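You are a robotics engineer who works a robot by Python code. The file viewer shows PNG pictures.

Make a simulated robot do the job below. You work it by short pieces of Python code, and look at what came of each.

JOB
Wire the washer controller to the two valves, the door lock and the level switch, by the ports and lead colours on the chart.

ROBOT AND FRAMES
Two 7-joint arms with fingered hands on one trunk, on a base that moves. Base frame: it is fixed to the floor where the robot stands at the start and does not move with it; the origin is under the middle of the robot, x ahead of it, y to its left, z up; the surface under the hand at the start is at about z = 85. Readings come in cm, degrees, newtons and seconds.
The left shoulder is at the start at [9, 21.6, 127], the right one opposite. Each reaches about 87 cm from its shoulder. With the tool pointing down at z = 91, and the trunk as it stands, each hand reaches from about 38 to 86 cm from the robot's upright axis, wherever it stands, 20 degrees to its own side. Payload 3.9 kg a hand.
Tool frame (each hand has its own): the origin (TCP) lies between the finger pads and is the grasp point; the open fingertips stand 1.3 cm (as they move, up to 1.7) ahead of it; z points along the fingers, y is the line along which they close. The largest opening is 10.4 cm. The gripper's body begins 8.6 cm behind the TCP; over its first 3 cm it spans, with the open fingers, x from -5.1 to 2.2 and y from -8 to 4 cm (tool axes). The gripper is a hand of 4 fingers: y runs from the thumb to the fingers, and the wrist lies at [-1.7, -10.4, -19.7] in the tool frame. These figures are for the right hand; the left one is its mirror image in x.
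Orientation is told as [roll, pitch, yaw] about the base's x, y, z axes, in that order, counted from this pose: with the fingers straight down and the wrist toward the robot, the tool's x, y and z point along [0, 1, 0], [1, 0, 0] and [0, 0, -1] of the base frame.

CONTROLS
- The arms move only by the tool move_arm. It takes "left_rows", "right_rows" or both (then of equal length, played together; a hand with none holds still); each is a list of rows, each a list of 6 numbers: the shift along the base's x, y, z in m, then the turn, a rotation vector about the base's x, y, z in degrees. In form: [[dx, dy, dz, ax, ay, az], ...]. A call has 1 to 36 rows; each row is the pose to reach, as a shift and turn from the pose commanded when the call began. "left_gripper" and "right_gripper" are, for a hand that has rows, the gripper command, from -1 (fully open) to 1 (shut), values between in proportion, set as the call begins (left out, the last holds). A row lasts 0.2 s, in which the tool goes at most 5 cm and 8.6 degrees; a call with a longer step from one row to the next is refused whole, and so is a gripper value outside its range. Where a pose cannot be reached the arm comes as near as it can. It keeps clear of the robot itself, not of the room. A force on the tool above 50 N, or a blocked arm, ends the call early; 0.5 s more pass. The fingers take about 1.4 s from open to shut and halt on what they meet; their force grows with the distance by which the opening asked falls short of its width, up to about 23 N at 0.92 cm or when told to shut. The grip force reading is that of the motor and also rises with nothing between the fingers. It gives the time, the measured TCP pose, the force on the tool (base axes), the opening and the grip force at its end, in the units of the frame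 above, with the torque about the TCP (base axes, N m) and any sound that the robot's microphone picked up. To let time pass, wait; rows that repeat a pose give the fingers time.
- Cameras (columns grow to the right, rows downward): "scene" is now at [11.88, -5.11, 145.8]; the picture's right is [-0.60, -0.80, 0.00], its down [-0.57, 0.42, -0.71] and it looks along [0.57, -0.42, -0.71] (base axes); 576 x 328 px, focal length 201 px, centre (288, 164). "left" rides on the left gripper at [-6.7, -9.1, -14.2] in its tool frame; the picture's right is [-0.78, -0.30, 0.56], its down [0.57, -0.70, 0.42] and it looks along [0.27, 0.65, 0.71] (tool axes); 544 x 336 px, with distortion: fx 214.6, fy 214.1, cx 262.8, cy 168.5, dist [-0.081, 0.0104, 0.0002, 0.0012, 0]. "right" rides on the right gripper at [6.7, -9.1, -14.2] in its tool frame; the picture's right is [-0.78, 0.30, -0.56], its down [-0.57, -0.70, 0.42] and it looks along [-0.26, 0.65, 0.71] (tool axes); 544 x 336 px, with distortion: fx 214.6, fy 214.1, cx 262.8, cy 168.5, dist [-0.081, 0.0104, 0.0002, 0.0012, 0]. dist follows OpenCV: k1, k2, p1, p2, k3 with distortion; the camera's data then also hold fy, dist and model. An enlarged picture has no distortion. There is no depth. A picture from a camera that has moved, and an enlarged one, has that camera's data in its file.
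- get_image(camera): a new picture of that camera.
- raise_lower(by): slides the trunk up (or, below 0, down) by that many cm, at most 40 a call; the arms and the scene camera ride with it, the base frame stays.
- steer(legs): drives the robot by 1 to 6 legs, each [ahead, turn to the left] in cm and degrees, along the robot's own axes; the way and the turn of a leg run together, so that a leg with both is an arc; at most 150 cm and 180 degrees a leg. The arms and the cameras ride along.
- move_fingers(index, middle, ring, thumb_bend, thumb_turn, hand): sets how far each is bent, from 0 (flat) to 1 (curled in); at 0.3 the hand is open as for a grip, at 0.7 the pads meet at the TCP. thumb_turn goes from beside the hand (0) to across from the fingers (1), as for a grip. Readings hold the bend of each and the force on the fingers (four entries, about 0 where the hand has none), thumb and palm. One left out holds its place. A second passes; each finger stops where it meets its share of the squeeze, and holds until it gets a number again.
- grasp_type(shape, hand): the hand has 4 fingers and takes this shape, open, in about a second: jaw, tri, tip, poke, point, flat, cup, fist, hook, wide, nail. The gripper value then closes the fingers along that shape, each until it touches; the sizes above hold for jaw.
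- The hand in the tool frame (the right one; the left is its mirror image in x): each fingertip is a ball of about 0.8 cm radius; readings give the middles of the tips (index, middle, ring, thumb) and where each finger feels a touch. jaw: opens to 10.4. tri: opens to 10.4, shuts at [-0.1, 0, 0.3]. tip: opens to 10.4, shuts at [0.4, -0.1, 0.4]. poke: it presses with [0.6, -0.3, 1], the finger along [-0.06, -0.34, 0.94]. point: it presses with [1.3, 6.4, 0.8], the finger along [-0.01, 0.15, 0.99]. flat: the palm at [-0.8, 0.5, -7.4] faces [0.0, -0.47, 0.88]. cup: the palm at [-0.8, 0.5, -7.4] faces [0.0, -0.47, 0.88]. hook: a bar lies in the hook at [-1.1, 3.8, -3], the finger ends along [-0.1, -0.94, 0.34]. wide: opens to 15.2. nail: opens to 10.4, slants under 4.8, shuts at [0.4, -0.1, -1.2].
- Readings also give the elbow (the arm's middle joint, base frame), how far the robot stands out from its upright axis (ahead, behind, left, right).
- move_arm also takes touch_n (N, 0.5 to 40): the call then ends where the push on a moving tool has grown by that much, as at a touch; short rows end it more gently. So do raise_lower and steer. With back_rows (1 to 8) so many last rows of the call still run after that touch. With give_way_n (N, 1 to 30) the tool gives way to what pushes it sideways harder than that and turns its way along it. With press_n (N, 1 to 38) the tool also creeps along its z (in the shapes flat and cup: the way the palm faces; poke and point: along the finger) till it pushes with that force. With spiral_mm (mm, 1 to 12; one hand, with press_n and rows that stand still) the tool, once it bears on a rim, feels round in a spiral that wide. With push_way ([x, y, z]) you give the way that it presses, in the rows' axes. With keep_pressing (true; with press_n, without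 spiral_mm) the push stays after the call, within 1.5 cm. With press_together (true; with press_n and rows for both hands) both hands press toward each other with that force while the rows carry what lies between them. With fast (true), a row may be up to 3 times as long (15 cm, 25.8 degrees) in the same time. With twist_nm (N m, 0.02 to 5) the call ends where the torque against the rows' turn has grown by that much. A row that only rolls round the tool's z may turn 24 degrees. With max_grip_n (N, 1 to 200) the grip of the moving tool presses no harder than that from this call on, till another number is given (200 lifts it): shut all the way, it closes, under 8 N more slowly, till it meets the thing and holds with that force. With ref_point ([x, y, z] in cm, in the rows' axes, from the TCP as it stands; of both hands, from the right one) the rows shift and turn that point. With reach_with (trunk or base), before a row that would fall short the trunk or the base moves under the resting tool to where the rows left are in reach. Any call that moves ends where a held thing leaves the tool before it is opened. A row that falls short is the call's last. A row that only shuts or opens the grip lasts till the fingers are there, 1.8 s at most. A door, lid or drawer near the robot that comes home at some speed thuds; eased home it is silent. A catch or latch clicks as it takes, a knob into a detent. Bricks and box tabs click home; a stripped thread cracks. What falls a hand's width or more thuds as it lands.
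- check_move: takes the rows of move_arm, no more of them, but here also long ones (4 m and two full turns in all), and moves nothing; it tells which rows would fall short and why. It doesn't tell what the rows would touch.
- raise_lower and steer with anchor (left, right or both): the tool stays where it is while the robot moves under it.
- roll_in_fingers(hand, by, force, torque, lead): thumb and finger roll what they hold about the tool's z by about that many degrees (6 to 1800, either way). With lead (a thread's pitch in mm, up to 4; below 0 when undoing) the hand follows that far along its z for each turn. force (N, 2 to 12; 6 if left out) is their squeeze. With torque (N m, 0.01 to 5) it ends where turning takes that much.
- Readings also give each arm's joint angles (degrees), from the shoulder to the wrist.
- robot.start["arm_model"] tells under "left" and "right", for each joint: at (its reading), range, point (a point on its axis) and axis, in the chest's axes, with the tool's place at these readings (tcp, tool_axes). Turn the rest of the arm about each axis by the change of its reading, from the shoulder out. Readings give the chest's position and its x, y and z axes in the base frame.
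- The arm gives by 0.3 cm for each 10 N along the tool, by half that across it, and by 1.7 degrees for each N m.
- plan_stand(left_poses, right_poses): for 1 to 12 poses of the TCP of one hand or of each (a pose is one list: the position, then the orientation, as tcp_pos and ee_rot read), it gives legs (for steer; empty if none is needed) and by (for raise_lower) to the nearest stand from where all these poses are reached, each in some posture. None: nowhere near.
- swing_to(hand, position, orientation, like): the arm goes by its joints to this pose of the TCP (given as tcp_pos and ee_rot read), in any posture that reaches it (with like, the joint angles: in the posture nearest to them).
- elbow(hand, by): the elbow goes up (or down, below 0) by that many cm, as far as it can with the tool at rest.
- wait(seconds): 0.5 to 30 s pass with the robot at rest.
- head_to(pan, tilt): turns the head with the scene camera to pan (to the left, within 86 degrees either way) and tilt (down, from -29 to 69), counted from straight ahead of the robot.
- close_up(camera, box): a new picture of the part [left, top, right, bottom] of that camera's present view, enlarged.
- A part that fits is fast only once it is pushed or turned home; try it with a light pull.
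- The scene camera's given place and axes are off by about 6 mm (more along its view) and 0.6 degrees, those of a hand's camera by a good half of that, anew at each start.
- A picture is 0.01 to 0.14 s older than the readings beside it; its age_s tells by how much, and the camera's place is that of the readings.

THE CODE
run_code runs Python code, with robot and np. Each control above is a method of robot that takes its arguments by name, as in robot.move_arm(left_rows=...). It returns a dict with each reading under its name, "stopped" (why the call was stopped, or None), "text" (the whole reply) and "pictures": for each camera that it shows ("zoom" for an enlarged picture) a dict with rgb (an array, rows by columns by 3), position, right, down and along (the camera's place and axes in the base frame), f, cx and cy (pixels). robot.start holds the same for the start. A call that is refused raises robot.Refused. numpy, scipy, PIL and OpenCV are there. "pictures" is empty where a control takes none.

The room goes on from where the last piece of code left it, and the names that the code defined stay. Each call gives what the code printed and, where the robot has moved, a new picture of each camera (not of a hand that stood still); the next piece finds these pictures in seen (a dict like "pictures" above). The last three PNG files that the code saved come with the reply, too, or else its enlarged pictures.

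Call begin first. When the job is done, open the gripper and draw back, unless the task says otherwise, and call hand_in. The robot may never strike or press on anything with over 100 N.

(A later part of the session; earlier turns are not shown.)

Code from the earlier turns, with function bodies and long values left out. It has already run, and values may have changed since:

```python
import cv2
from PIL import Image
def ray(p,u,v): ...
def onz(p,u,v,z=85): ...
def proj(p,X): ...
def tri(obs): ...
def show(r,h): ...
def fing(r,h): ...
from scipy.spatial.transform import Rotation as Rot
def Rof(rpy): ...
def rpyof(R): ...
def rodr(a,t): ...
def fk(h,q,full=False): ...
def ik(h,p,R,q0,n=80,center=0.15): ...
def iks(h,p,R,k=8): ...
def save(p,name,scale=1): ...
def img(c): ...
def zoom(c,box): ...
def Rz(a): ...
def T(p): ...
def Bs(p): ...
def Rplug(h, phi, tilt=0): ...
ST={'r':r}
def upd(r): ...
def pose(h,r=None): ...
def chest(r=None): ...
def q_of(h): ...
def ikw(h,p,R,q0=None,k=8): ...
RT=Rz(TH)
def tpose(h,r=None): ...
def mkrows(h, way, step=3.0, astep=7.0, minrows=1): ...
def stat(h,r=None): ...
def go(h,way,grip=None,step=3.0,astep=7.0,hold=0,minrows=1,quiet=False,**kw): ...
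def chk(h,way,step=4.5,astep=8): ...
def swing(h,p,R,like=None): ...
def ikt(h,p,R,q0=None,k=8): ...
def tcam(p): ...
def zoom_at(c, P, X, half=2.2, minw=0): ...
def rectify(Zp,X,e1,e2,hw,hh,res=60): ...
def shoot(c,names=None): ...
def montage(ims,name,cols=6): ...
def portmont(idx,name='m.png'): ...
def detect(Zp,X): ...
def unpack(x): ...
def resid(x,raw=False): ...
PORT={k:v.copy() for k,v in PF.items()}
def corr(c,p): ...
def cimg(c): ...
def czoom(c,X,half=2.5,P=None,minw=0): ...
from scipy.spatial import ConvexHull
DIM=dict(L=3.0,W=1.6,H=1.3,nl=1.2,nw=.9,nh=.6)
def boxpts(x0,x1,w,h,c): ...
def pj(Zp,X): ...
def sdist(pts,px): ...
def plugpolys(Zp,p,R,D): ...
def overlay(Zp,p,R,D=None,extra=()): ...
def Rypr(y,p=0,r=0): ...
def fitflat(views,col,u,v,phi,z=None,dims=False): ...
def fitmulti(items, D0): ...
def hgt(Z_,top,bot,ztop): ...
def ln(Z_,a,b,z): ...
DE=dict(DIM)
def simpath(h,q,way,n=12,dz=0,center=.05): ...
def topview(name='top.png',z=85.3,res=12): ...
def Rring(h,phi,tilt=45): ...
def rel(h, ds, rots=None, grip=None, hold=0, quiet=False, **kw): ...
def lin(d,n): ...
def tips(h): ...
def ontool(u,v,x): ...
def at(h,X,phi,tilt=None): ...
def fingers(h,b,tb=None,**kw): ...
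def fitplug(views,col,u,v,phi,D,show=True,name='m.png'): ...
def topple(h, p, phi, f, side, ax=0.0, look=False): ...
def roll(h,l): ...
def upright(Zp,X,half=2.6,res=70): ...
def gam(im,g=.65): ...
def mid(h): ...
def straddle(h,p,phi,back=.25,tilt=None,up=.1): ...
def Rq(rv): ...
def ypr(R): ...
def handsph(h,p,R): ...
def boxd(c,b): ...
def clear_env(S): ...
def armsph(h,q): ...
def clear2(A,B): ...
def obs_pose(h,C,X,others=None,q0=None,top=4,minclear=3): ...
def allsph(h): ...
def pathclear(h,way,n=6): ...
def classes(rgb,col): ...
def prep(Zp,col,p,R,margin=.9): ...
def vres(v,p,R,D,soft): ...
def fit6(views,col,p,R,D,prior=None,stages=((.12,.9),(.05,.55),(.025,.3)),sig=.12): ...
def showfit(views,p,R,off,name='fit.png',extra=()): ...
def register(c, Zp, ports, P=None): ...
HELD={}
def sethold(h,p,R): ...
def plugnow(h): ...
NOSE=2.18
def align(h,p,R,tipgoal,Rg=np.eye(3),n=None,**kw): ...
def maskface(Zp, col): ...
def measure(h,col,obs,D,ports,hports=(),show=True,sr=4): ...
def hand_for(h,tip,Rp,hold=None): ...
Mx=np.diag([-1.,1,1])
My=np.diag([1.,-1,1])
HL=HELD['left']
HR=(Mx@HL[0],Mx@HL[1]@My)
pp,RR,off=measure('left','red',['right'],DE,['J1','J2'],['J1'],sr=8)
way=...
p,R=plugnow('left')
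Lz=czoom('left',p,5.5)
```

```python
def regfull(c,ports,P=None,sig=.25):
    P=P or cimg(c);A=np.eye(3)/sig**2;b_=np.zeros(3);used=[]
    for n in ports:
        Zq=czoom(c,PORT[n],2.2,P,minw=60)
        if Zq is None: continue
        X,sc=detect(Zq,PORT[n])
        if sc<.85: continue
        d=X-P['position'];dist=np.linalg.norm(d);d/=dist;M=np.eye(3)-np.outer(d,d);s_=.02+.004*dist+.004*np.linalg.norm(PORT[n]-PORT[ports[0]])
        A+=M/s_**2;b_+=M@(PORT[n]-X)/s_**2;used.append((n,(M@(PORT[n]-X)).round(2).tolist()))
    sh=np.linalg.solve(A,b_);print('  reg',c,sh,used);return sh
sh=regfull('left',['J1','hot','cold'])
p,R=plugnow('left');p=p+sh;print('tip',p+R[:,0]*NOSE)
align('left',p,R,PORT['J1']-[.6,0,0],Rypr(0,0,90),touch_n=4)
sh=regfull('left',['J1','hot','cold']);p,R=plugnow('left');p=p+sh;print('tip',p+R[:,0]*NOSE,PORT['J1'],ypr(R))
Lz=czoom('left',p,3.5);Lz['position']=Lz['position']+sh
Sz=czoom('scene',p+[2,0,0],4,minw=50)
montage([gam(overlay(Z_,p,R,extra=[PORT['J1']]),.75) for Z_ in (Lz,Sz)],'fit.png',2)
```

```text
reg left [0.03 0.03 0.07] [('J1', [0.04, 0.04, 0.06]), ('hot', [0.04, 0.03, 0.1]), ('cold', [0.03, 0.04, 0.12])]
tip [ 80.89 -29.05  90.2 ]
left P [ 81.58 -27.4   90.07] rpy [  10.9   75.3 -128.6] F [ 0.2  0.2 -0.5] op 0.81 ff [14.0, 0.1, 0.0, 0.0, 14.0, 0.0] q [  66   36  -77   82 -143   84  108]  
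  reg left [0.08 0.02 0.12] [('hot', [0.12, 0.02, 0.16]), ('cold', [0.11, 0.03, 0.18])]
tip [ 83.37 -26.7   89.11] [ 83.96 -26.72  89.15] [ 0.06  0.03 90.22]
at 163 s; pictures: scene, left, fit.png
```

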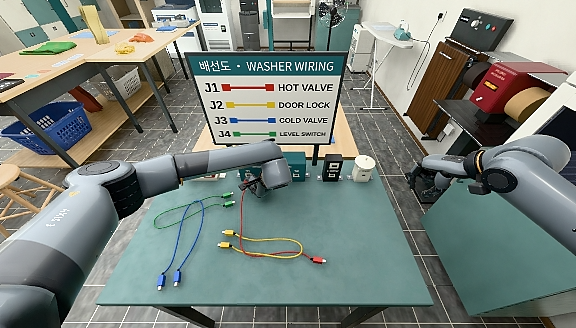

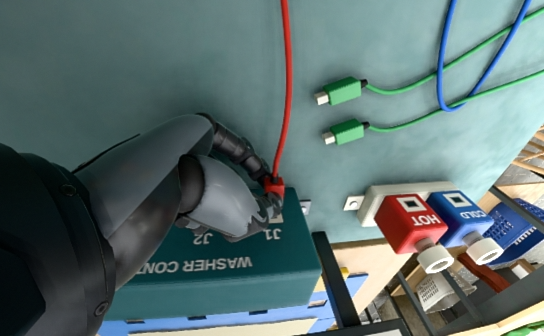

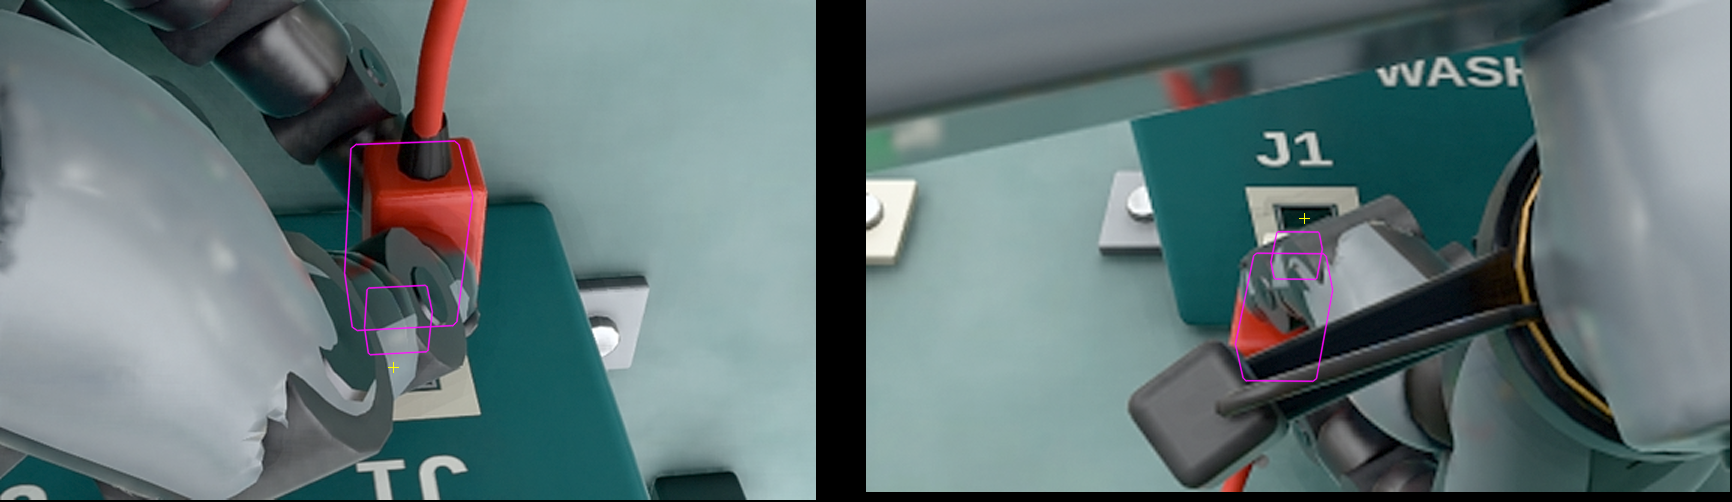

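```python
def ownfit(h,col,ports,show=True,sr=1.0,goal=None):
    P=cimg(h);sh=regfull(h,ports,P);p0,R0p=plugnow(h)
    Z_=czoom(h,p0,2.6,P);Z_['wn']=0
    d=p0-Z_['position'];d/=np.linalg.norm(d)
    p,R,c,off=fit6([Z_],col,p0,R0p,DE,prior=lambda p,R:np.r_[(p-p0)@d/.05,np.degrees(Rot.from_matrix(R@R0p.T).as_rotvec())/sr],sig=.001,stages=((.06,.6),(.025,.3)))
    if show: showfit([Z_],p,R,off,extra=[PORT[ports[0]]-sh])
    print('  moved in hand',p-p0,np.degrees(Rot.from_matrix(R@R0p.T).as_rotvec()),'cost %.0f'%c)
    tip=p+sh+R[:,0]*NOSE;print('  tip-port',tip-PORT[ports[0]],'ypr',ypr(R));return p+sh,R,tip-PORT[ports[0]]
p,R,e=ownfit('left','red',['J1','hot','cold'])
```

```text
reg left [0.08 0.02 0.12] [('hot', [0.12, 0.02, 0.16]), ('cold', [0.11, 0.03, 0.18])]
  moved in hand [-0.42  0.33 -0.34] [-0.21  0.45  0.44] cost 18
  tip-port [-1.    0.36 -0.4 ] ypr [ 0.5   0.48 90.01]
at 163 s; pictures: fit.png
```

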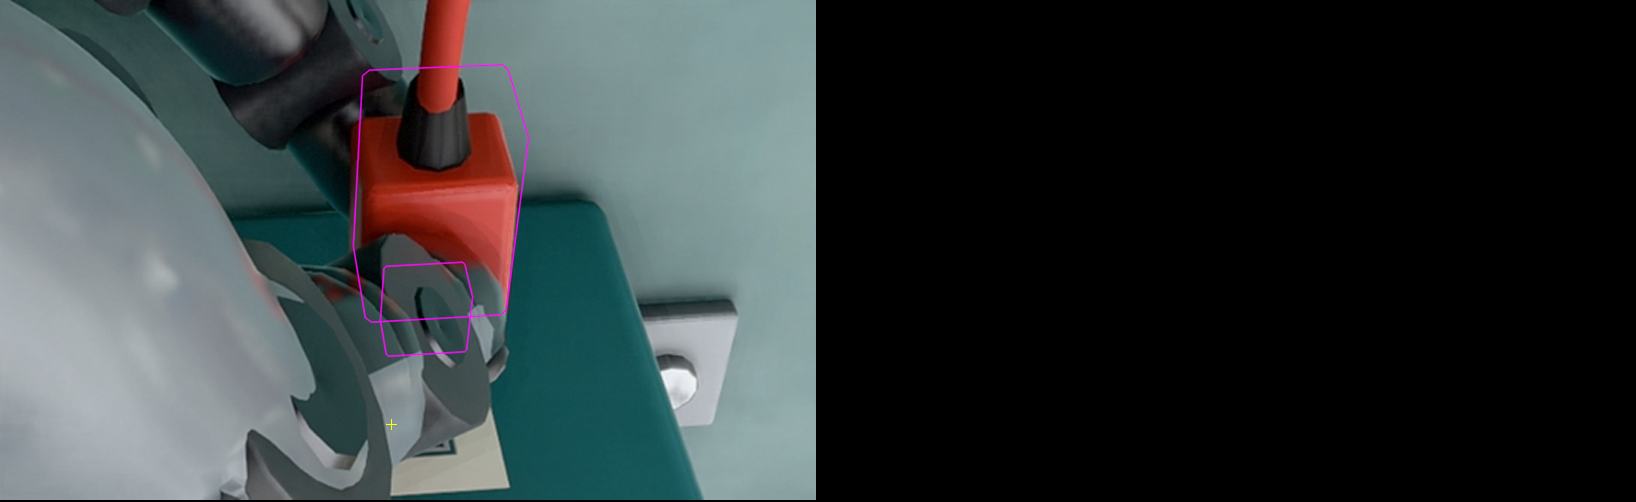

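```python
def ownmask(h,Z_,p,R):
    sc=Z_['f']/((p-Z_['position'])@Z_['along']);M=np.zeros(np.asarray(Z_['rgb']).shape[:2],'uint8')
    I=lambda X:tuple(np.round(pj(Z_,np.array(X))).astype(int).tolist())
    k=np.linalg.norm(pj(Z_,p+R[:,2]*.5)-pj(Z_,p-R[:,2]*.5))
    cv2.line(M,I(p-R[:,0]*1.4),I(p-R[:,0]*4.5),1,int(k*.95))
    t=tips(h)[3];cv2.circle(M,I(t),int(k*1.0),1,-1);cv2.line(M,I(t+R[:,0]*1.6),I(t+R[:,0]*5),1,int(k*3.2))
    Z_['ignore']=M>0;Z_['wu']=.8;Z_['wn']=0;return Z_
def ownfit(h,col,ports,show=True,sr=1.0):
    P=cimg(h);sh=regfull(h,ports,P);p0,R0p=plugnow(h)
    Z_=ownmask(h,czoom(h,p0,2.6,P),p0,R0p)
    d=p0-Z_['position'];d/=np.linalg.norm(d)
    p,R,c,off=fit6([Z_],col,p0,R0p,DE,prior=lambda p,R:np.r_[(p-p0)@d/.05,np.degrees(Rot.from_matrix(R@R0p.T).as_rotvec())/sr],sig=.001,stages=((.05,.5),(.02,.3)))
    if show:
        Zs=dict(Z_);im=np.array(Z_['rgb']).astype(float);im[Z_['ignore']]*=.7;Zs['rgb']=im
        Image.fromarray(gam(overlay(Zs,p,R,extra=[PORT[ports[0]]-sh]),.7)).save('fit.png')
    print('  moved in hand',p-p0,np.degrees(Rot.from_matrix(R@R0p.T).as_rotvec()),'cost %.0f'%c)
    tip=p+sh+R[:,0]*NOSE;print('  tip-port',tip-PORT[ports[0]],'ypr',ypr(R));return p+sh,R,tip-PORT[ports[0]]
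p,R,e=ownfit('left','red',['J1','hot','cold'])
```

```text
reg left [0.08 0.02 0.12] [('hot', [0.12, 0.02, 0.16]), ('cold', [0.11, 0.03, 0.18])]
  moved in hand [0.17 0.25 0.1 ] [ 5.21 -0.16 -0.39] cost 112
  tip-port [-0.41  0.25  0.06] ypr [-0.33 -0.11 95.43]
at 163 s; pictures: fit.png
```

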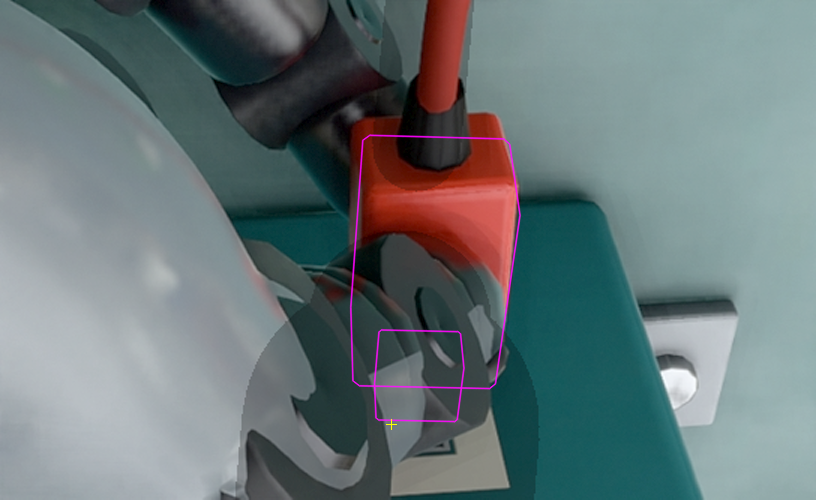

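```python
def prep(Zp,col,p,R,margin=.9):
    body,nose,unk=classes(Zp['rgb'],col);b,n=plugpolys(Zp,p,R,DIM);sc=Zp['f']/((p-Zp['position'])@Zp['along'])
    Hh,W=body.shape;st=max(1,int(sc/30));yy,xx=np.mgrid[0:Hh:st,0:W:st];px=np.stack([xx.ravel(),yy.ravel()],1).astype(float)
    db=sdist(b,px);dn=sdist(n,px);keep=np.minimum(db,dn)<margin*sc
    # boot and cable zone
    M=np.zeros(body.shape,'uint8');I=lambda X:tuple(np.round(pj(Zp,np.array(X))).astype(int).tolist())
    k=max(np.linalg.norm(pj(Zp,p+R[:,j]*.5)-pj(Zp,p-R[:,j]*.5)) for j in(1,2))
    cv2.line(M,I(p-R[:,0]*1.6),I(p-R[:,0]*3.2),1,max(1,int(k*.8)));keep&=~(M[yy,xx].ravel()>0)
    nn=nose[yy,xx].ravel();keep&=~(nn&(dn>margin*sc))
    if 'ignore' in Zp: keep&=~Zp['ignore'][yy,xx].ravel()
    w=np.where(unk[yy,xx].ravel(),Zp.get('wu',.12),1.)
    return dict(Z=Zp,px=px[keep]+.5,b=body[yy,xx].ravel()[keep].astype(float),n=nn[keep].astype(float),sc=sc,w=w[keep])
p,R,e=ownfit('left','red',['J1','hot','cold'])
```

```text
reg left [0.08 0.02 0.12] [('hot', [0.12, 0.02, 0.16]), ('cold', [0.11, 0.03, 0.18])]
  moved in hand [ 0.02  0.28 -0.05] [ 3.86 -0.02  1.17] cost 100
  tip-port [-0.57  0.33 -0.09] ypr [ 1.23 -0.04 94.07]
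at 163 s; pictures: fit.png
```

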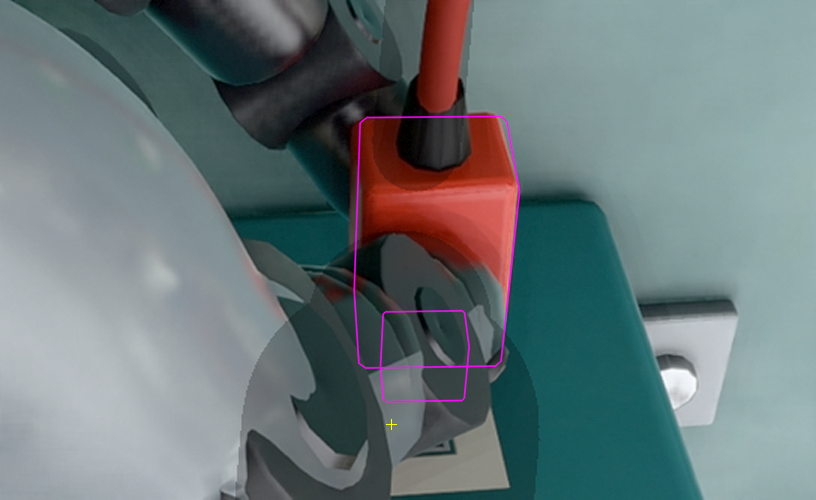

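```python
from scipy.ndimage import map_coordinates
from scipy.optimize import minimize
DE.update(L=2.6,W=1.22,H=1.6,nl=.88,nw=.58,nh=.94)
def edgefit(Z_,p0,R0p,free=3):
    lab=cv2.cvtColor(gam(Z_['rgb'],.7),cv2.COLOR_RGB2LAB).astype('float32')*np.array([.6,1.5,1.5],'float32')
    d=p0-Z_['position'];d/=np.linalg.norm(d);e1=np.cross(d,R0p[:,0]);e1/=np.linalg.norm(e1);e2=np.cross(d,e1)
    Bp=boxpts(-DE['L']/2,DE['L']/2,DE['W'],DE['H'],.06);hv=ConvexHull(pj(Z_,Bp@R0p.T+p0)).vertices;S=[];Tn=[]
    for a,b_ in zip(hv,np.roll(hv,-1)):
        A,B_=Bp[a],Bp[b_];n=int(np.linalg.norm(pj(Z_,R0p@A+p0)-pj(Z_,R0p@B_+p0))/2)
        if np.linalg.norm(A-B_)<.3: continue
        for t in (np.arange(n)+.5)/max(n,1): S.append(A+(B_-A)*t);Tn.append(B_-A)
    S=np.array(S);Tn=np.array(Tn);q=pj(Z_,S@R0p.T+p0);tn=pj(Z_,(S+.01*Tn)@R0p.T+p0)-q;tn/=np.linalg.norm(tn,axis=1)[:,None];nr=np.stack([tn[:,1],-tn[:,0]],1)
    qi=np.round(q).astype(int);Hh,W=lab.shape[:2];ok=(qi[:,0]>0)&(qi[:,0]<W-1)&(qi[:,1]>0)&(qi[:,1]<Hh-1)
    ok[ok]&=~Z_['ignore'][qi[ok,1],qi[ok,0]];S=S[ok];nr=nr[ok]
    def un(y): return p0+e1*y[0]+e2*y[1],Rq(d*y[2]*.5)@R0p
    best=np.zeros(3)
    for sg,grid in((3.,True),(1.3,False)):
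        L_=cv2.GaussianBlur(lab,(0,0),sg);gx=cv2.Sobel(L_,cv2.CV_32F,1,0)/8;gy=cv2.Sobel(L_,cv2.CV_32F,0,1)/8
        def en(y):
            p,R=un(y);q=(pj(Z_,S@R.T+p)-.5).astype('float32')
            g=cv2.remap(gx,q[:,:1],q[:,1:],cv2.INTER_LINEAR)[:,0]*nr[:,:1]+cv2.remap(gy,q[:,:1],q[:,1:],cv2.INTER_LINEAR)[:,0]*nr[:,1:]
            return -np.mean(np.sqrt(np.linalg.norm(g,axis=1)))+2*y[2]**2
        if grid: best=min((np.array([a,b_,0]) for a in np.arange(-.4,.41,.04) for b_ in np.arange(-.32,.33,.04)),key=en)
        s=minimize(en,best,method='Nelder-Mead',options=dict(initial_simplex=best+np.vstack([np.zeros(3),np.eye(3)*.03]),xatol=.002,fatol=1e-4));best=s.x
    return (*un(best),-s.fun)
def ownfit(h,col,ports,show=True,keep=False):
    P=cimg(h);sh=regfull(h,ports,P) if ports else np.zeros(3);p0,R0p=plugnow(h);DIM.update(DE)
    Z_=ownmask(h,czoom(h,p0,2.6,P),p0,R0p)
    p,R,c=edgefit(Z_,p0,R0p)
    if show:
        Zs=dict(Z_);im=np.array(Z_['rgb']).astype(float);im[Z_['ignore']]*=.8;Zs['rgb']=im
        Image.fromarray(gam(overlay(Zs,p,R,extra=[PORT[n]-sh for n in ports[:1]]),.7)).save('fit.png')
    print('  moved in hand',p-p0,np.degrees(Rot.from_matrix(R@R0p.T).as_rotvec()),'edge %.2f'%c)
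    if keep: sethold(h,p,R)
    tip=p+sh+R[:,0]*NOSE;e=tip-PORT[ports[0]] if ports else tip;print('  tip-port',e,'ypr',ypr(R));return p+sh,R,e
p,R,e=ownfit('left','red',['J1','hot','cold'])
```

```text
reg left [0.08 0.02 0.12] [('hot', [0.12, 0.02, 0.16]), ('cold', [0.11, 0.03, 0.18])]
  moved in hand [-0.04  0.2   0.01] [-0.81 -0.17  0.85] edge 3.43
  tip-port [-0.62  0.25 -0.03] ypr [ 0.92 -0.14 89.4 ]
at 163 s; pictures: fit.png
```

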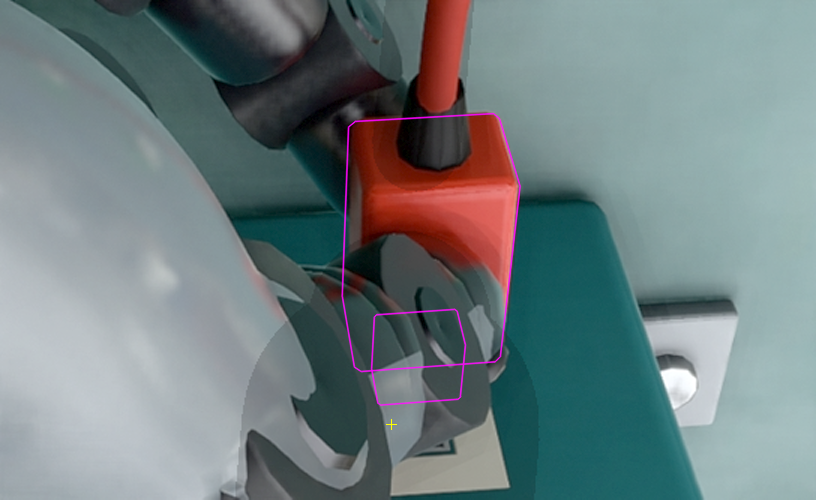

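```python
rel('left',lin([0,-.23,.03],2),hold=1,quiet=True)
p,R,e=ownfit('left','red',['J1','hot','cold'],show=False,keep=True)
r=rel('left',lin([1.7,0,0],28),touch_n=4)
r=upd(robot.wait(seconds=.6));stat('left');print([l for l in r['text'].split('\n') if 'sound' in l or 'hear' in l])
p,R,e=ownfit('left','red',['J1','hot','cold'])
```

```text
reg left [ 0.16 -0.02  0.16] [('hot', [0.22, -0.03, 0.21]), ('cold', [0.22, -0.01, 0.24])]
  moved in hand [-0.03  0.08 -0.01] [-0.73 -0.17  0.77] edge 3.45
  tip-port [-0.55 -0.01  0.06] ypr [ 0.83 -0.13 89.49]
left P [ 82.31 -27.62  90.12] rpy [  10.9   75.3 -128.5] F [-0.7  0.5 -0.2] op 0.81 ff [14.7, 0.0, 0.1, 0.0, 14.7, 0.1] q [  67   35  -76   80 -143   83  107] STOP stopped in row 18 (left hand): the force on the tool changed by as much as was asked; the commanded pose now lies on the row's line, as far along as the tool got
left P [ 82.32 -27.58  90.12] rpy [  10.8   75.3 -128.6] F [-2.5 -0.5 -0.1] op 0.81 ff [14.8, 0.0, 0.1, 0.0, 14.9, 0.0] q [  67   35  -76   80 -143   83  106]  
[]
  reg left [ 0.07 -0.01  0.07] [('hot', [0.09, -0.01, 0.08]), ('cold', [0.1, -0.0, 0.1])]
  moved in hand [ 0.07 -0.04  0.05] [-0.72 -0.17  0.77] edge 3.46
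  tip-port [ 0.18 -0.09  0.  ] ypr [ 1.7  -0.26 88.78]
at 168 s; pictures: scene, left, fit.png
```

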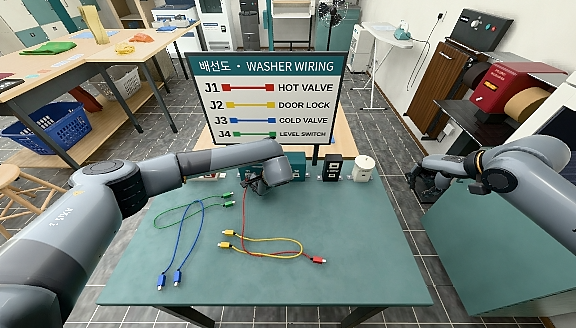

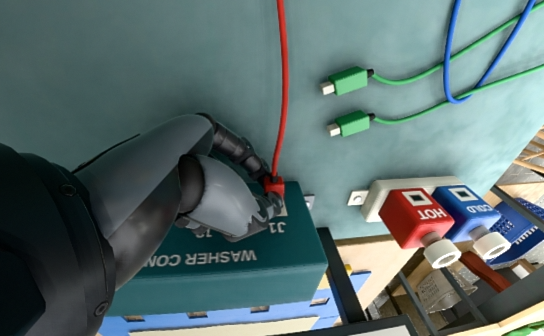

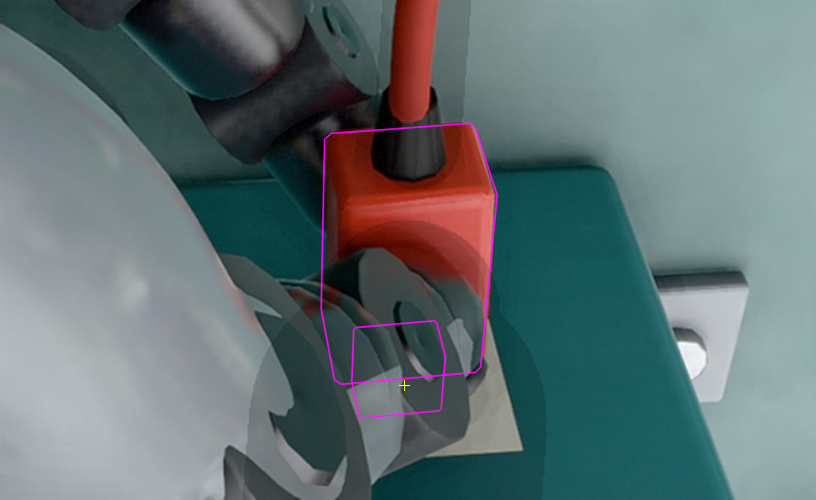

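```python
def txt(r):
    keys=('clock','left_','right_','trunk','robot x','stands','chest','head')
    print([l for l in r['text'].split('\n') if not l.startswith(keys)],[(k,v) for k,v in r.items() if 'sound' in k or 'hear' in k or 'spiral' in k])
r=rel('left',[[0,0,0]],hold=2,press_n=8,spiral_mm=2.5,push_way=[1,0,0]);txt(r);fing(r,'left')
p,R,e=ownfit('left','red',['J1','hot','cold'])
save(czoom('scene',PORT['J1']-[1,0,0],3,minw=40),'s.png',1.5)
```

```text
left P [ 82.91 -27.94  90.52] rpy [   3.7   73.8 -133.6] F [-5.4 -0.4 -0.1] op 0.82 ff [16.8, 0.0, 0.1, 0.0, 13.8, 0.0] q [  67   33  -75   75 -140   84  104]  
["left joints allow a turn about the tool's z of: [90.0, -50.0]", 'the left tool went since the first touch: [0.41, -0.46, 0.2]'] []
  bend [0.57, 1.0, 1.0, 0.74, 0.98] tips [[-0.94, 2.43, 0.46], [1.11, -0.73, -5.65], [2.95, -0.97, -6.26], [-0.81, 0.19, -0.19]] ff [16.8, 0.0, 0.1, 0.0, 13.8, 0.0]
  reg left [0.11 0.04 0.16] [('hot', [0.15, 0.04, 0.2]), ('cold', [0.14, 0.06, 0.23])]
  moved in hand [ 0.1  -0.13  0.05] [ 1.21  0.33 -1.38] edge 2.79
  tip-port [ 0.77 -0.52  0.41] ypr [ 1.45  2.58 90.91]
at 186 s; pictures: scene, left, fit.png, s.png
```

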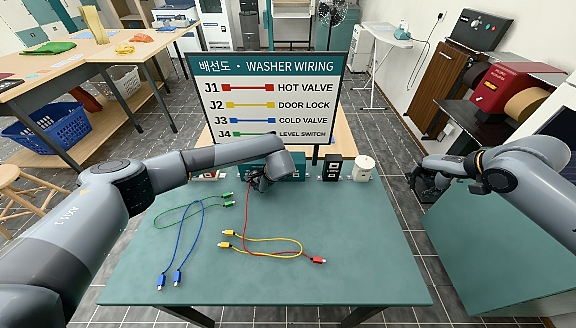

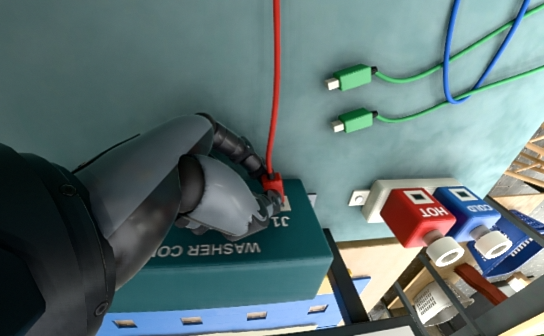

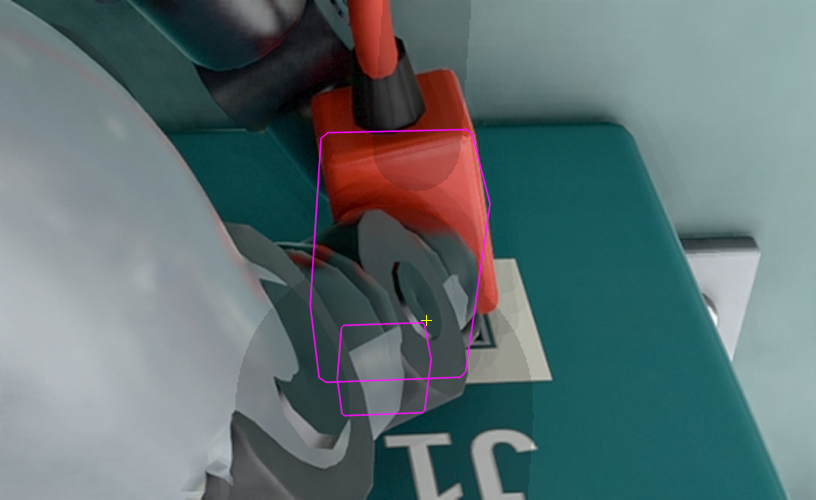

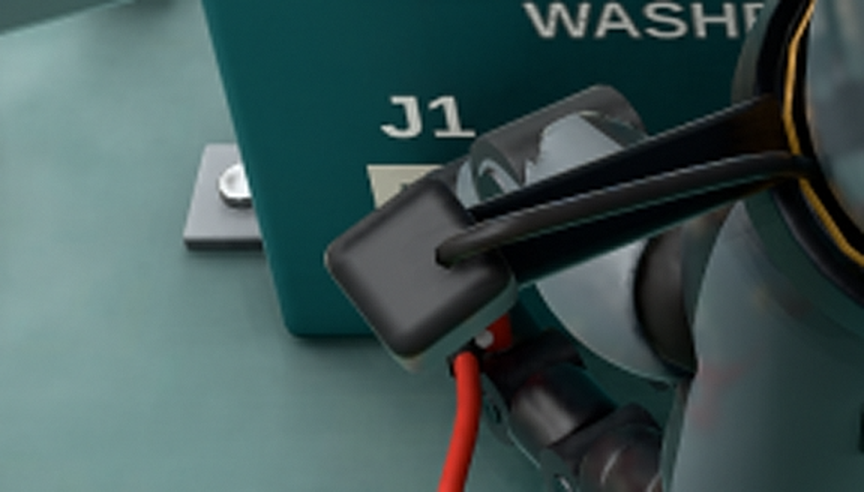

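```python
rel('left',lin([-4,0,1.5],6),hold=1);fing(ST['r'],'left')
m=mid('left')
Lz=czoom('left',m,3);Sz=czoom('scene',m,4,minw=40)
montage([gam(cv2.resize(np.asarray(Z_['rgb']),(816,500),interpolation=cv2.INTER_CUBIC),.7) for Z_ in(Lz,Sz)],'fit.png',2)
for C_ in([80,-44,104],[84,-40,106],[74,-52,92],[84,-34,108]):
    print(C_);o=obs_pose('right',C_,m+[1.5,0,0],allsph('left'),top=3,minclear=1.5)
```

```text
left P [ 79.14 -27.7   91.9 ] rpy [   4.    73.9 -133.4] F [-0.1 -0.3  0.1] op 0.83 ff [14.4, 0.0, 0.1, 0.1, 14.2, 0.0] q [  67   38  -76   87 -140   89  109]  
  bend [0.58, 1.0, 1.0, 0.73, 0.99] tips [[-0.94, 2.43, 0.46], [1.11, -0.73, -5.65], [2.95, -0.97, -6.26], [-0.66, 0.1, -0.19]] ff [14.4, 0.0, 0.1, 0.1, 14.2, 0.0]
[80, -44, 104]
25 [ 85.44 -26.79 102.16] [-44. -21. 127.] [  56.   10.  -28.   63.   96.  -63. -105.] 33 1.9 3.7
25 [ 87.41 -27.48 102.77] [-58.  -3. 125.] [  54.   19.  -41.   78.   87.  -46. -106.] 42 2.6 3.0
25 [ 81.93 -25.97 103.18] [-56. -10. 143.] [  53.   12.  -30.   71.   97.  -68. -119.] 35 4.0 2.9
[84, -40, 106]
[74, -52, 92]
[84, -34, 108]
at 187 s; pictures: scene, left, fit.png
```

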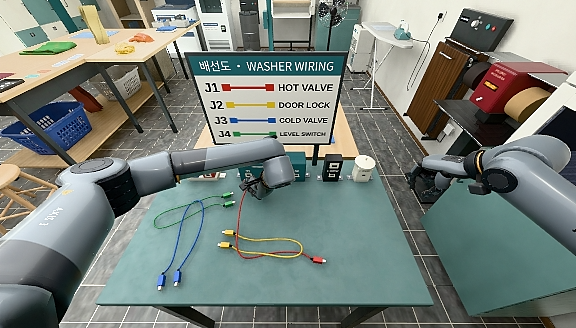

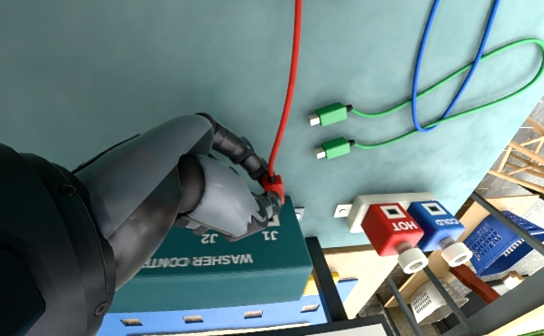

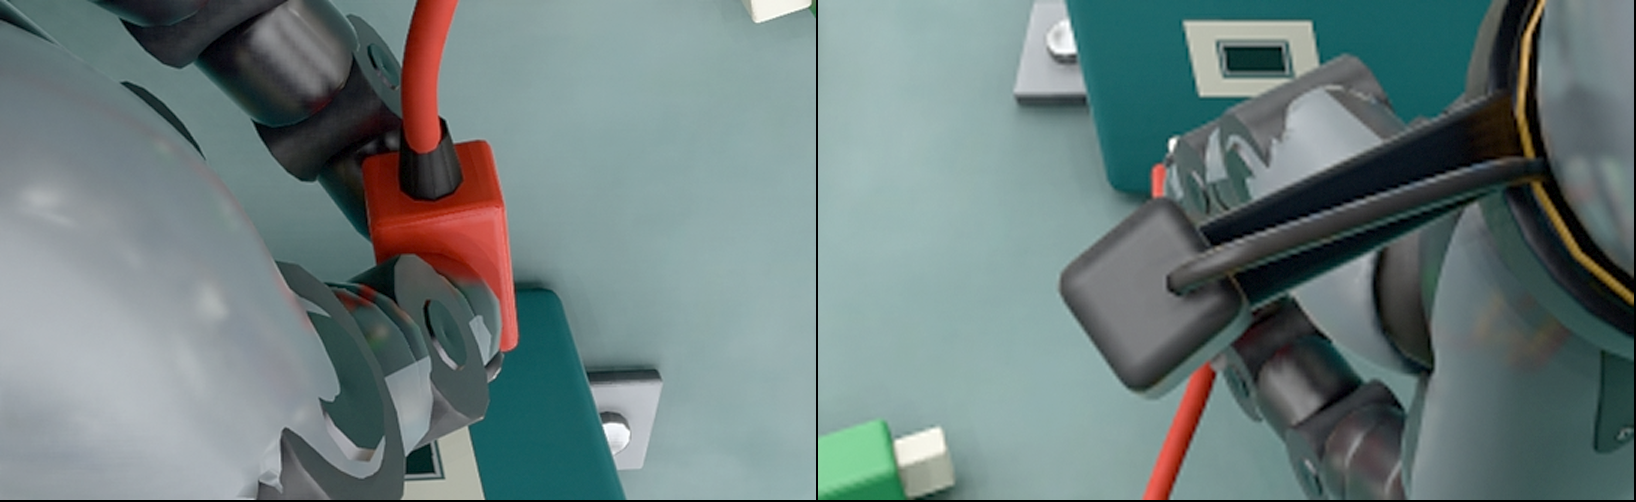

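```python
way=[hand_for('left',[76,-29,95],Rypr(0,0,60)),hand_for('left',[74,-32,96],Rypr(-10,0,20)),hand_for('left',[70,-38,96],Rypr(-50,0,0))]
pathclear('left',way);go('left',way,step=2.5,astep=6.5,hold=1)
o=obs_pose('right',[64,-60,100],[70,-37,96],allsph('left'),top=4)
```

```text
err 0.0 margin 29 hand-env 3.5 arm-env 10.4 other 30.5 q_end [ 40.  56. -57.  85. -40.  69.  25.]
left P [ 69.88 -35.98  96.76] rpy [  51.1  -10.7 -149.6] F [-0.2 -0.2  0.3] op 0.84 ff [14.2, 0.0, 0.1, 0.0, 14.3, 0.1] q [ 35  52 -48  83 -48  74  28]  
38 [ 75.39 -46.2   96.97] [ 14. -50.  60.] [ 11.  20.  -6. 101.  98. -61. -58.] 43 5.8 8.8
38 [ 75.36 -48.65  91.55] [  8. -30.  62.] [ 16.  36. -22. 104.  87. -51. -43.] 40 4.3 10.4
37 [ 74.74 -46.47  94.45] [ 39. -41.  39.] [ 10.  19.  -7.  98.  97. -59. -41.] 42 4.5 9.0
37 [ 75.58 -46.15 101.84] [ 28. -66.  48.] [ 10.  10.   3.  98. 109. -66. -65.] 33 6.9 9.1
at 191 s; pictures: scene, left
```

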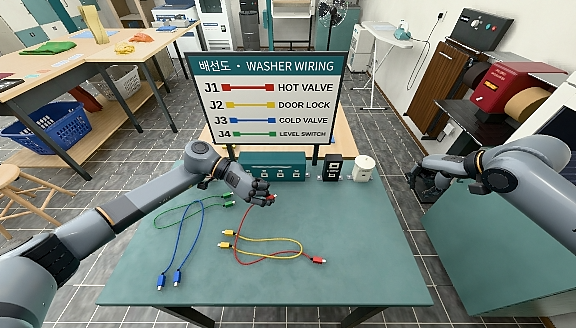

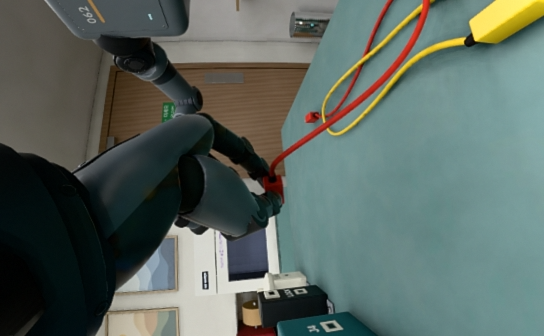

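```python
_,po,Ro,qo,*_=o[0]
way=[(po+[-2,-10,5],Ro),(po,Ro)]
pathclear('right',way);go('right',way,step=3,hold=2)
def holdfit(h,col,obs,R_init=None,sr=15,name='fit.png'):
    p0,R0p=plugnow(h);m=mid(h)
    if R_init is not None:R0p=R_init
    vs=[ownmask(h,czoom(h,p0,2.6),p0,R0p)]+[czoom(c,p0+R0p[:,0]*.8,2.6,minw=36) for c in obs]
    p,R,c,off=fit6(vs,col,p0,R0p,DE,prior=lambda p,R:np.r_[(p-m)@R[:,1]/.2,np.degrees(Rot.from_matrix(R@R0p.T).as_rotvec())/sr],sig=.25)
    showfit(vs,p,R,off,name);sethold(h,p+off[0],R)
    print('plug',p,'ypr',ypr(R),'cost %.0f'%c,'off',off.round(2).tolist(),'pinch in plug frame',R.T@(tips(h)[0]-p-off[0]),R.T@(tips(h)[3]-p-off[0]));return p,R,off
p0,R0p=plugnow('left')
pp,RR,off=holdfit('left','red',['right','scene'],R_init=R0p@Rypr(0,10,0))
```

```text
err 0.0 margin 16 hand-env 5.8 arm-env 7.8 other 8.8 q_end [ 12.  22.  -8. 101. 101. -58. -58.]
right P [ 75.37 -46.14  96.94] rpy [ 14.1 -49.9  60.3] F [ 0.4  0.2 -0.5] op 1.99 ff [0.0, 0.0, 0.0, 0.0, 0.1, 0.0] q [ 13  28 -12 101 106 -54 -60]  
plug [ 68.51 -36.54  95.92] ypr [-52.05   8.01   1.54] cost 306 off [[0.05, 0.15, -0.07], [-0.13, -0.45, 0.07], [-0.02, 0.22, -0.01]] pinch in plug frame [-0.18 -1.08  0.4 ] [-0.22  1.2   0.51]
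at 195 s; pictures: scene, right, fit.png
```

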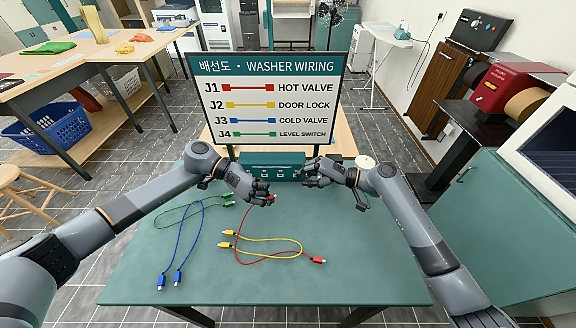

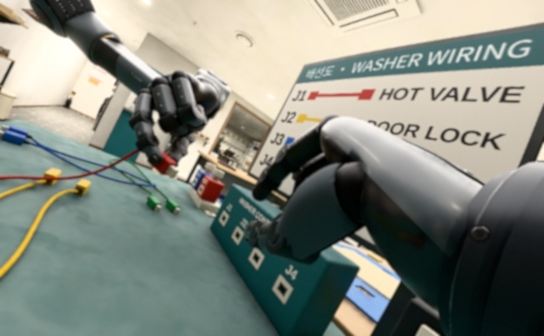

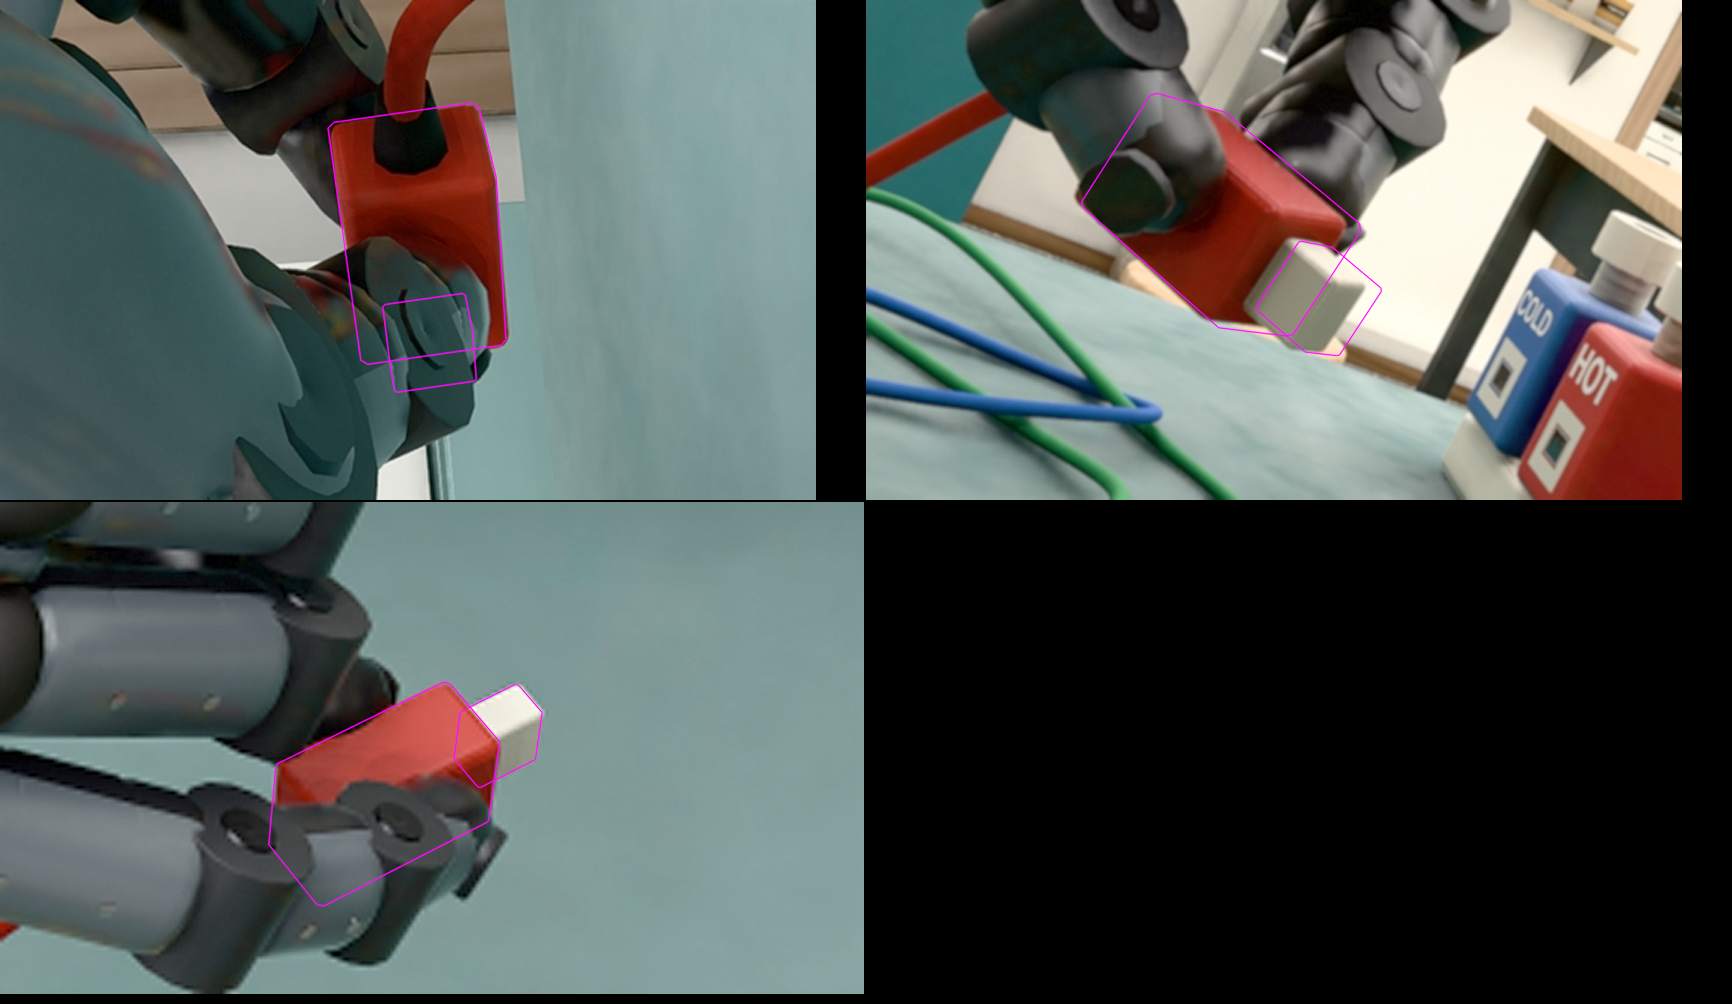

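```python
pp,RR,off=holdfit('left','red',['scene'])
RPARK=(np.array([68,-78,102.]),Rof([0,0,25]))
way=[(po+[-2,-10,6],Ro),RPARK];pathclear('right',way);go('right',way,step=3.5)
way=[hand_for('left',[76,-30,95],Rypr(-10,0,25)),hand_for('left',[78,-28,94],Rypr(0,0,60)),hand_for('left',[79,-28,93],Rypr(0,0,90)),hand_for('left',[82.5,-29,89.4],Rypr(0,0,90))]
pathclear('left',way);go('left',way,step=2,astep=6.5,hold=2)
p,R,e=ownfit('left','red',['J1','hot','cold'])
```

```text
plug [ 68.57 -36.3   95.82] ypr [-52.45   8.68   1.89] cost 105 off [[0.01, -0.01, 0.01], [-0.0, 0.02, -0.01]] pinch in plug frame [-0.14 -1.15  0.44] [-0.19  1.13  0.54]
err 0.0 margin 16 hand-env 6.9 arm-env 8.4 other 9.8 q_end [-11.  67.  13. 128.  71. -68.   2.]
right P [ 67.97 -78.04 102.19] rpy [ 0.  -0.1 25. ] F [-0.7 -0.1 -0.2] op 1.99 ff [0.0, 0.0, 0.0, 0.1, 0.0, 0.0] q [-15  74  14 128  75 -61   4]  
err 0.0 margin 25 hand-env 1.1 arm-env 12.4 other 29.9 q_end [  81.   37.  -96.   88. -134.   72.  116.]
left P [ 80.8  -29.88  90.68] rpy [  22.    75.8 -127. ] F [ 0.1  0.1 -0.2] op 0.77 ff [13.9, 0.1, 0.0, 0.0, 13.8, 0.1] q [  61   38  -72   90 -150   82  103]  
  reg left [ 0.19 -0.07  0.14] [('J1', [0.17, -0.08, 0.19]), ('hot', [0.23, -0.1, 0.15]), ('cold', [0.24, -0.08, 0.15])]
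  moved in hand [-0.13 -0.04 -0.14] [-0.61 -0.03  0.58] edge 4.42
  tip-port [-1.24 -2.27  0.29] ypr [ 0.64 -0.08 89.38]
at 203 s; pictures: scene, right, left, fit.png
```

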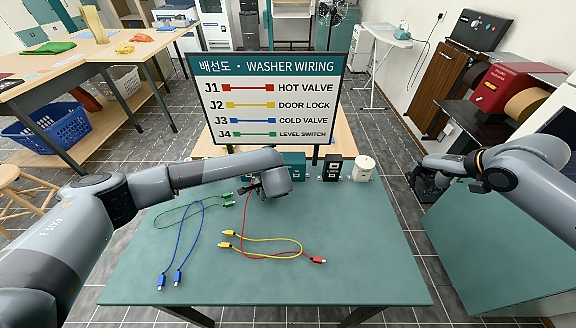

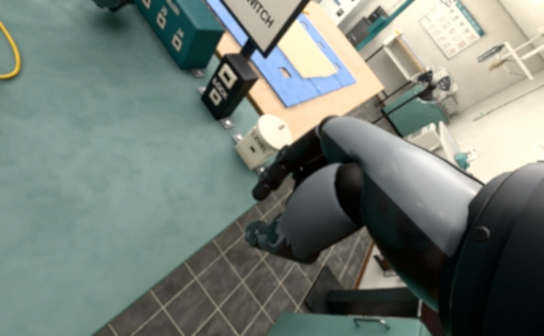

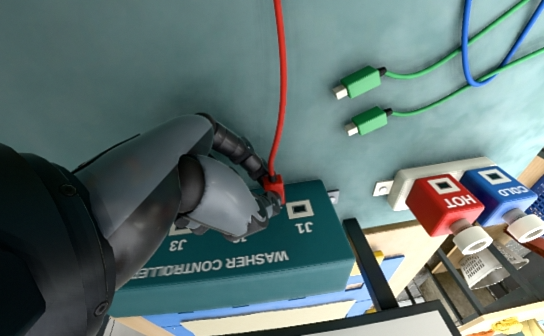

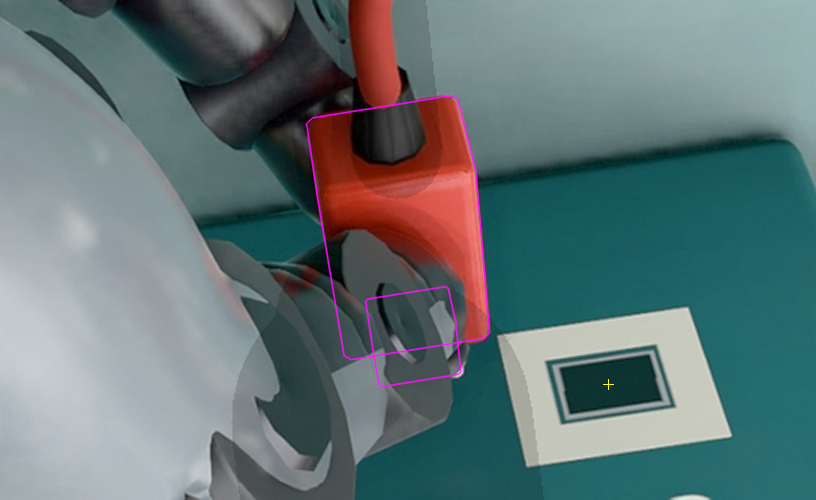

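```python
def faceoff(h,col,port,ports=(),show=True):
    p,R,e=ownfit(h,col,[port,*ports],show=show)
    P=cimg(h);sh=p-edge_last['p'];C=P['position']+sh;tip=p+R[:,0]*NOSE;d=tip-C;X=C+d*(PORT[port][0]-C[0])/d[0]
    print('  on the face',X-PORT[port]);return X-PORT[port]
edge_last={}
_ef=edgefit
def edgefit(Z_,p0,R0p):
    o=_ef(Z_,p0,R0p);edge_last['p']=o[0];return o
rel('left',lin([.7,.3,-.27],3),quiet=True)
r=rel('left',lin([1.0,0,0],20),touch_n=2)
r=upd(robot.wait(seconds=.6));stat('left')
e=faceoff('left','red','J1',['hot'])
```

```text
left P [ 82.17 -29.69  90.5 ] rpy [  22.    75.5 -127. ] F [-0.4  0.1 -0.4] op 0.77 ff [14.2, 0.0, 0.1, 0.1, 14.2, 0.0] q [  61   38  -71   87 -149   80  101] STOP stopped in row 17 (left hand): the force on the tool changed by as much as was asked; the commanded pose now lies on the row's line, as far along as the tool got
left P [ 82.17 -29.68  90.48] rpy [  22.    75.5 -127. ] F [-0.9 -0.   0.4] op 0.77 ff [14.1, 0.0, 0.0, 0.1, 14.3, 0.1] q [  61   38  -71   87 -149   80  101]  
  reg left [ 0.12 -0.06  0.16] [('J1', [0.15, -0.07, 0.16]), ('hot', [0.18, -0.01, 0.19])]
  moved in hand [-0.1   0.06 -0.1 ] [-0.33 -0.01  0.32] edge 4.40
  tip-port [ 0.09 -1.97  0.13] ypr [ 0.38  0.12 89.41]
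  on the face [ 0.   -1.97  0.21]
at 209 s; pictures: scene, left, fit.png
```

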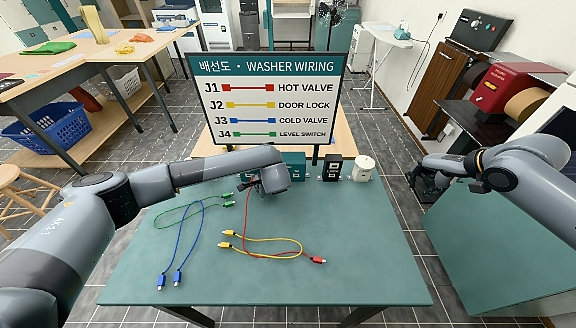

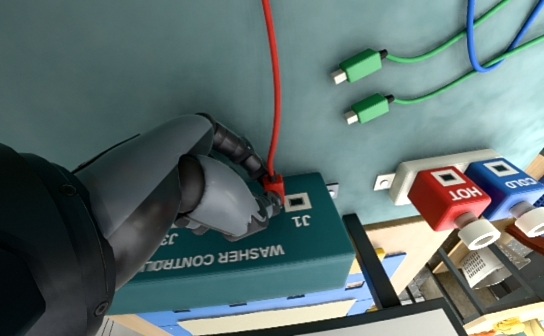

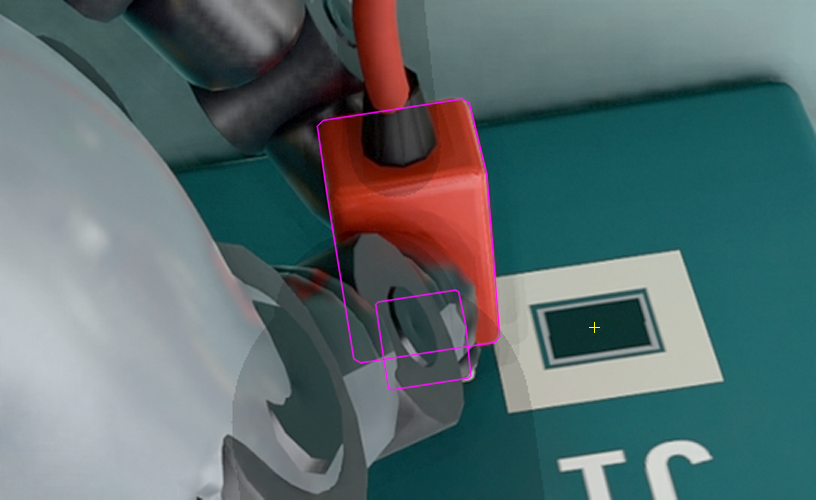

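```python
OFF={'left':np.zeros(3),'right':np.zeros(3)}   # commanded offset from the reference (u=0: first touch on the face)
def mv(h,pts,hold=0,**kw):
    r=rel(h,[np.array(q,float)-OFF[h] for q in pts],hold=hold,quiet=True,**kw);OFF[h]=np.array(pts[-1],float);return r
def force(h,r=None):
    r=r or ST['r'];return RT.T@np.array(r.get(h+'_mean force',r[h+'_ft_force']))
def tap(h,dv,dz,depth=.16):
    o=OFF[h];r=mv(h,[[-.25,o[1],o[2]],[-.25,o[1],o[2]],[-.25,dv,dz],[-.25,dv,dz],[-.05,dv,dz],[depth/2,dv,dz],[depth,dv,dz]],hold=4)
    return force(h)
OFF['left']=np.array([0,-1.95,.19])
mv('left',[[-.35,-1.95,.19],[-.35,-1.95,.19],[-.35,-1,.1],[-.35,0,0]],hold=1)
F=tap('left',0,0);print(F,ST['r']['left_finger forces'])
p,R,e=ownfit('left','red',['J1','hot'])
```

```text
[-0.91 -0.15  0.07] [14.3, 0.0, 0.1, 0.0, 14.4, 0.0]
  reg left [ 0.12 -0.04  0.08] [('hot', [0.18, -0.07, 0.13])]
  moved in hand [-0.14 -0.05 -0.15] [-1.47 -0.07  1.39] edge 4.33
  tip-port [ 0.16 -0.04 -0.18] ypr [ 1.36 -0.   88.35]
at 212 s; pictures: scene, left, fit.png
```

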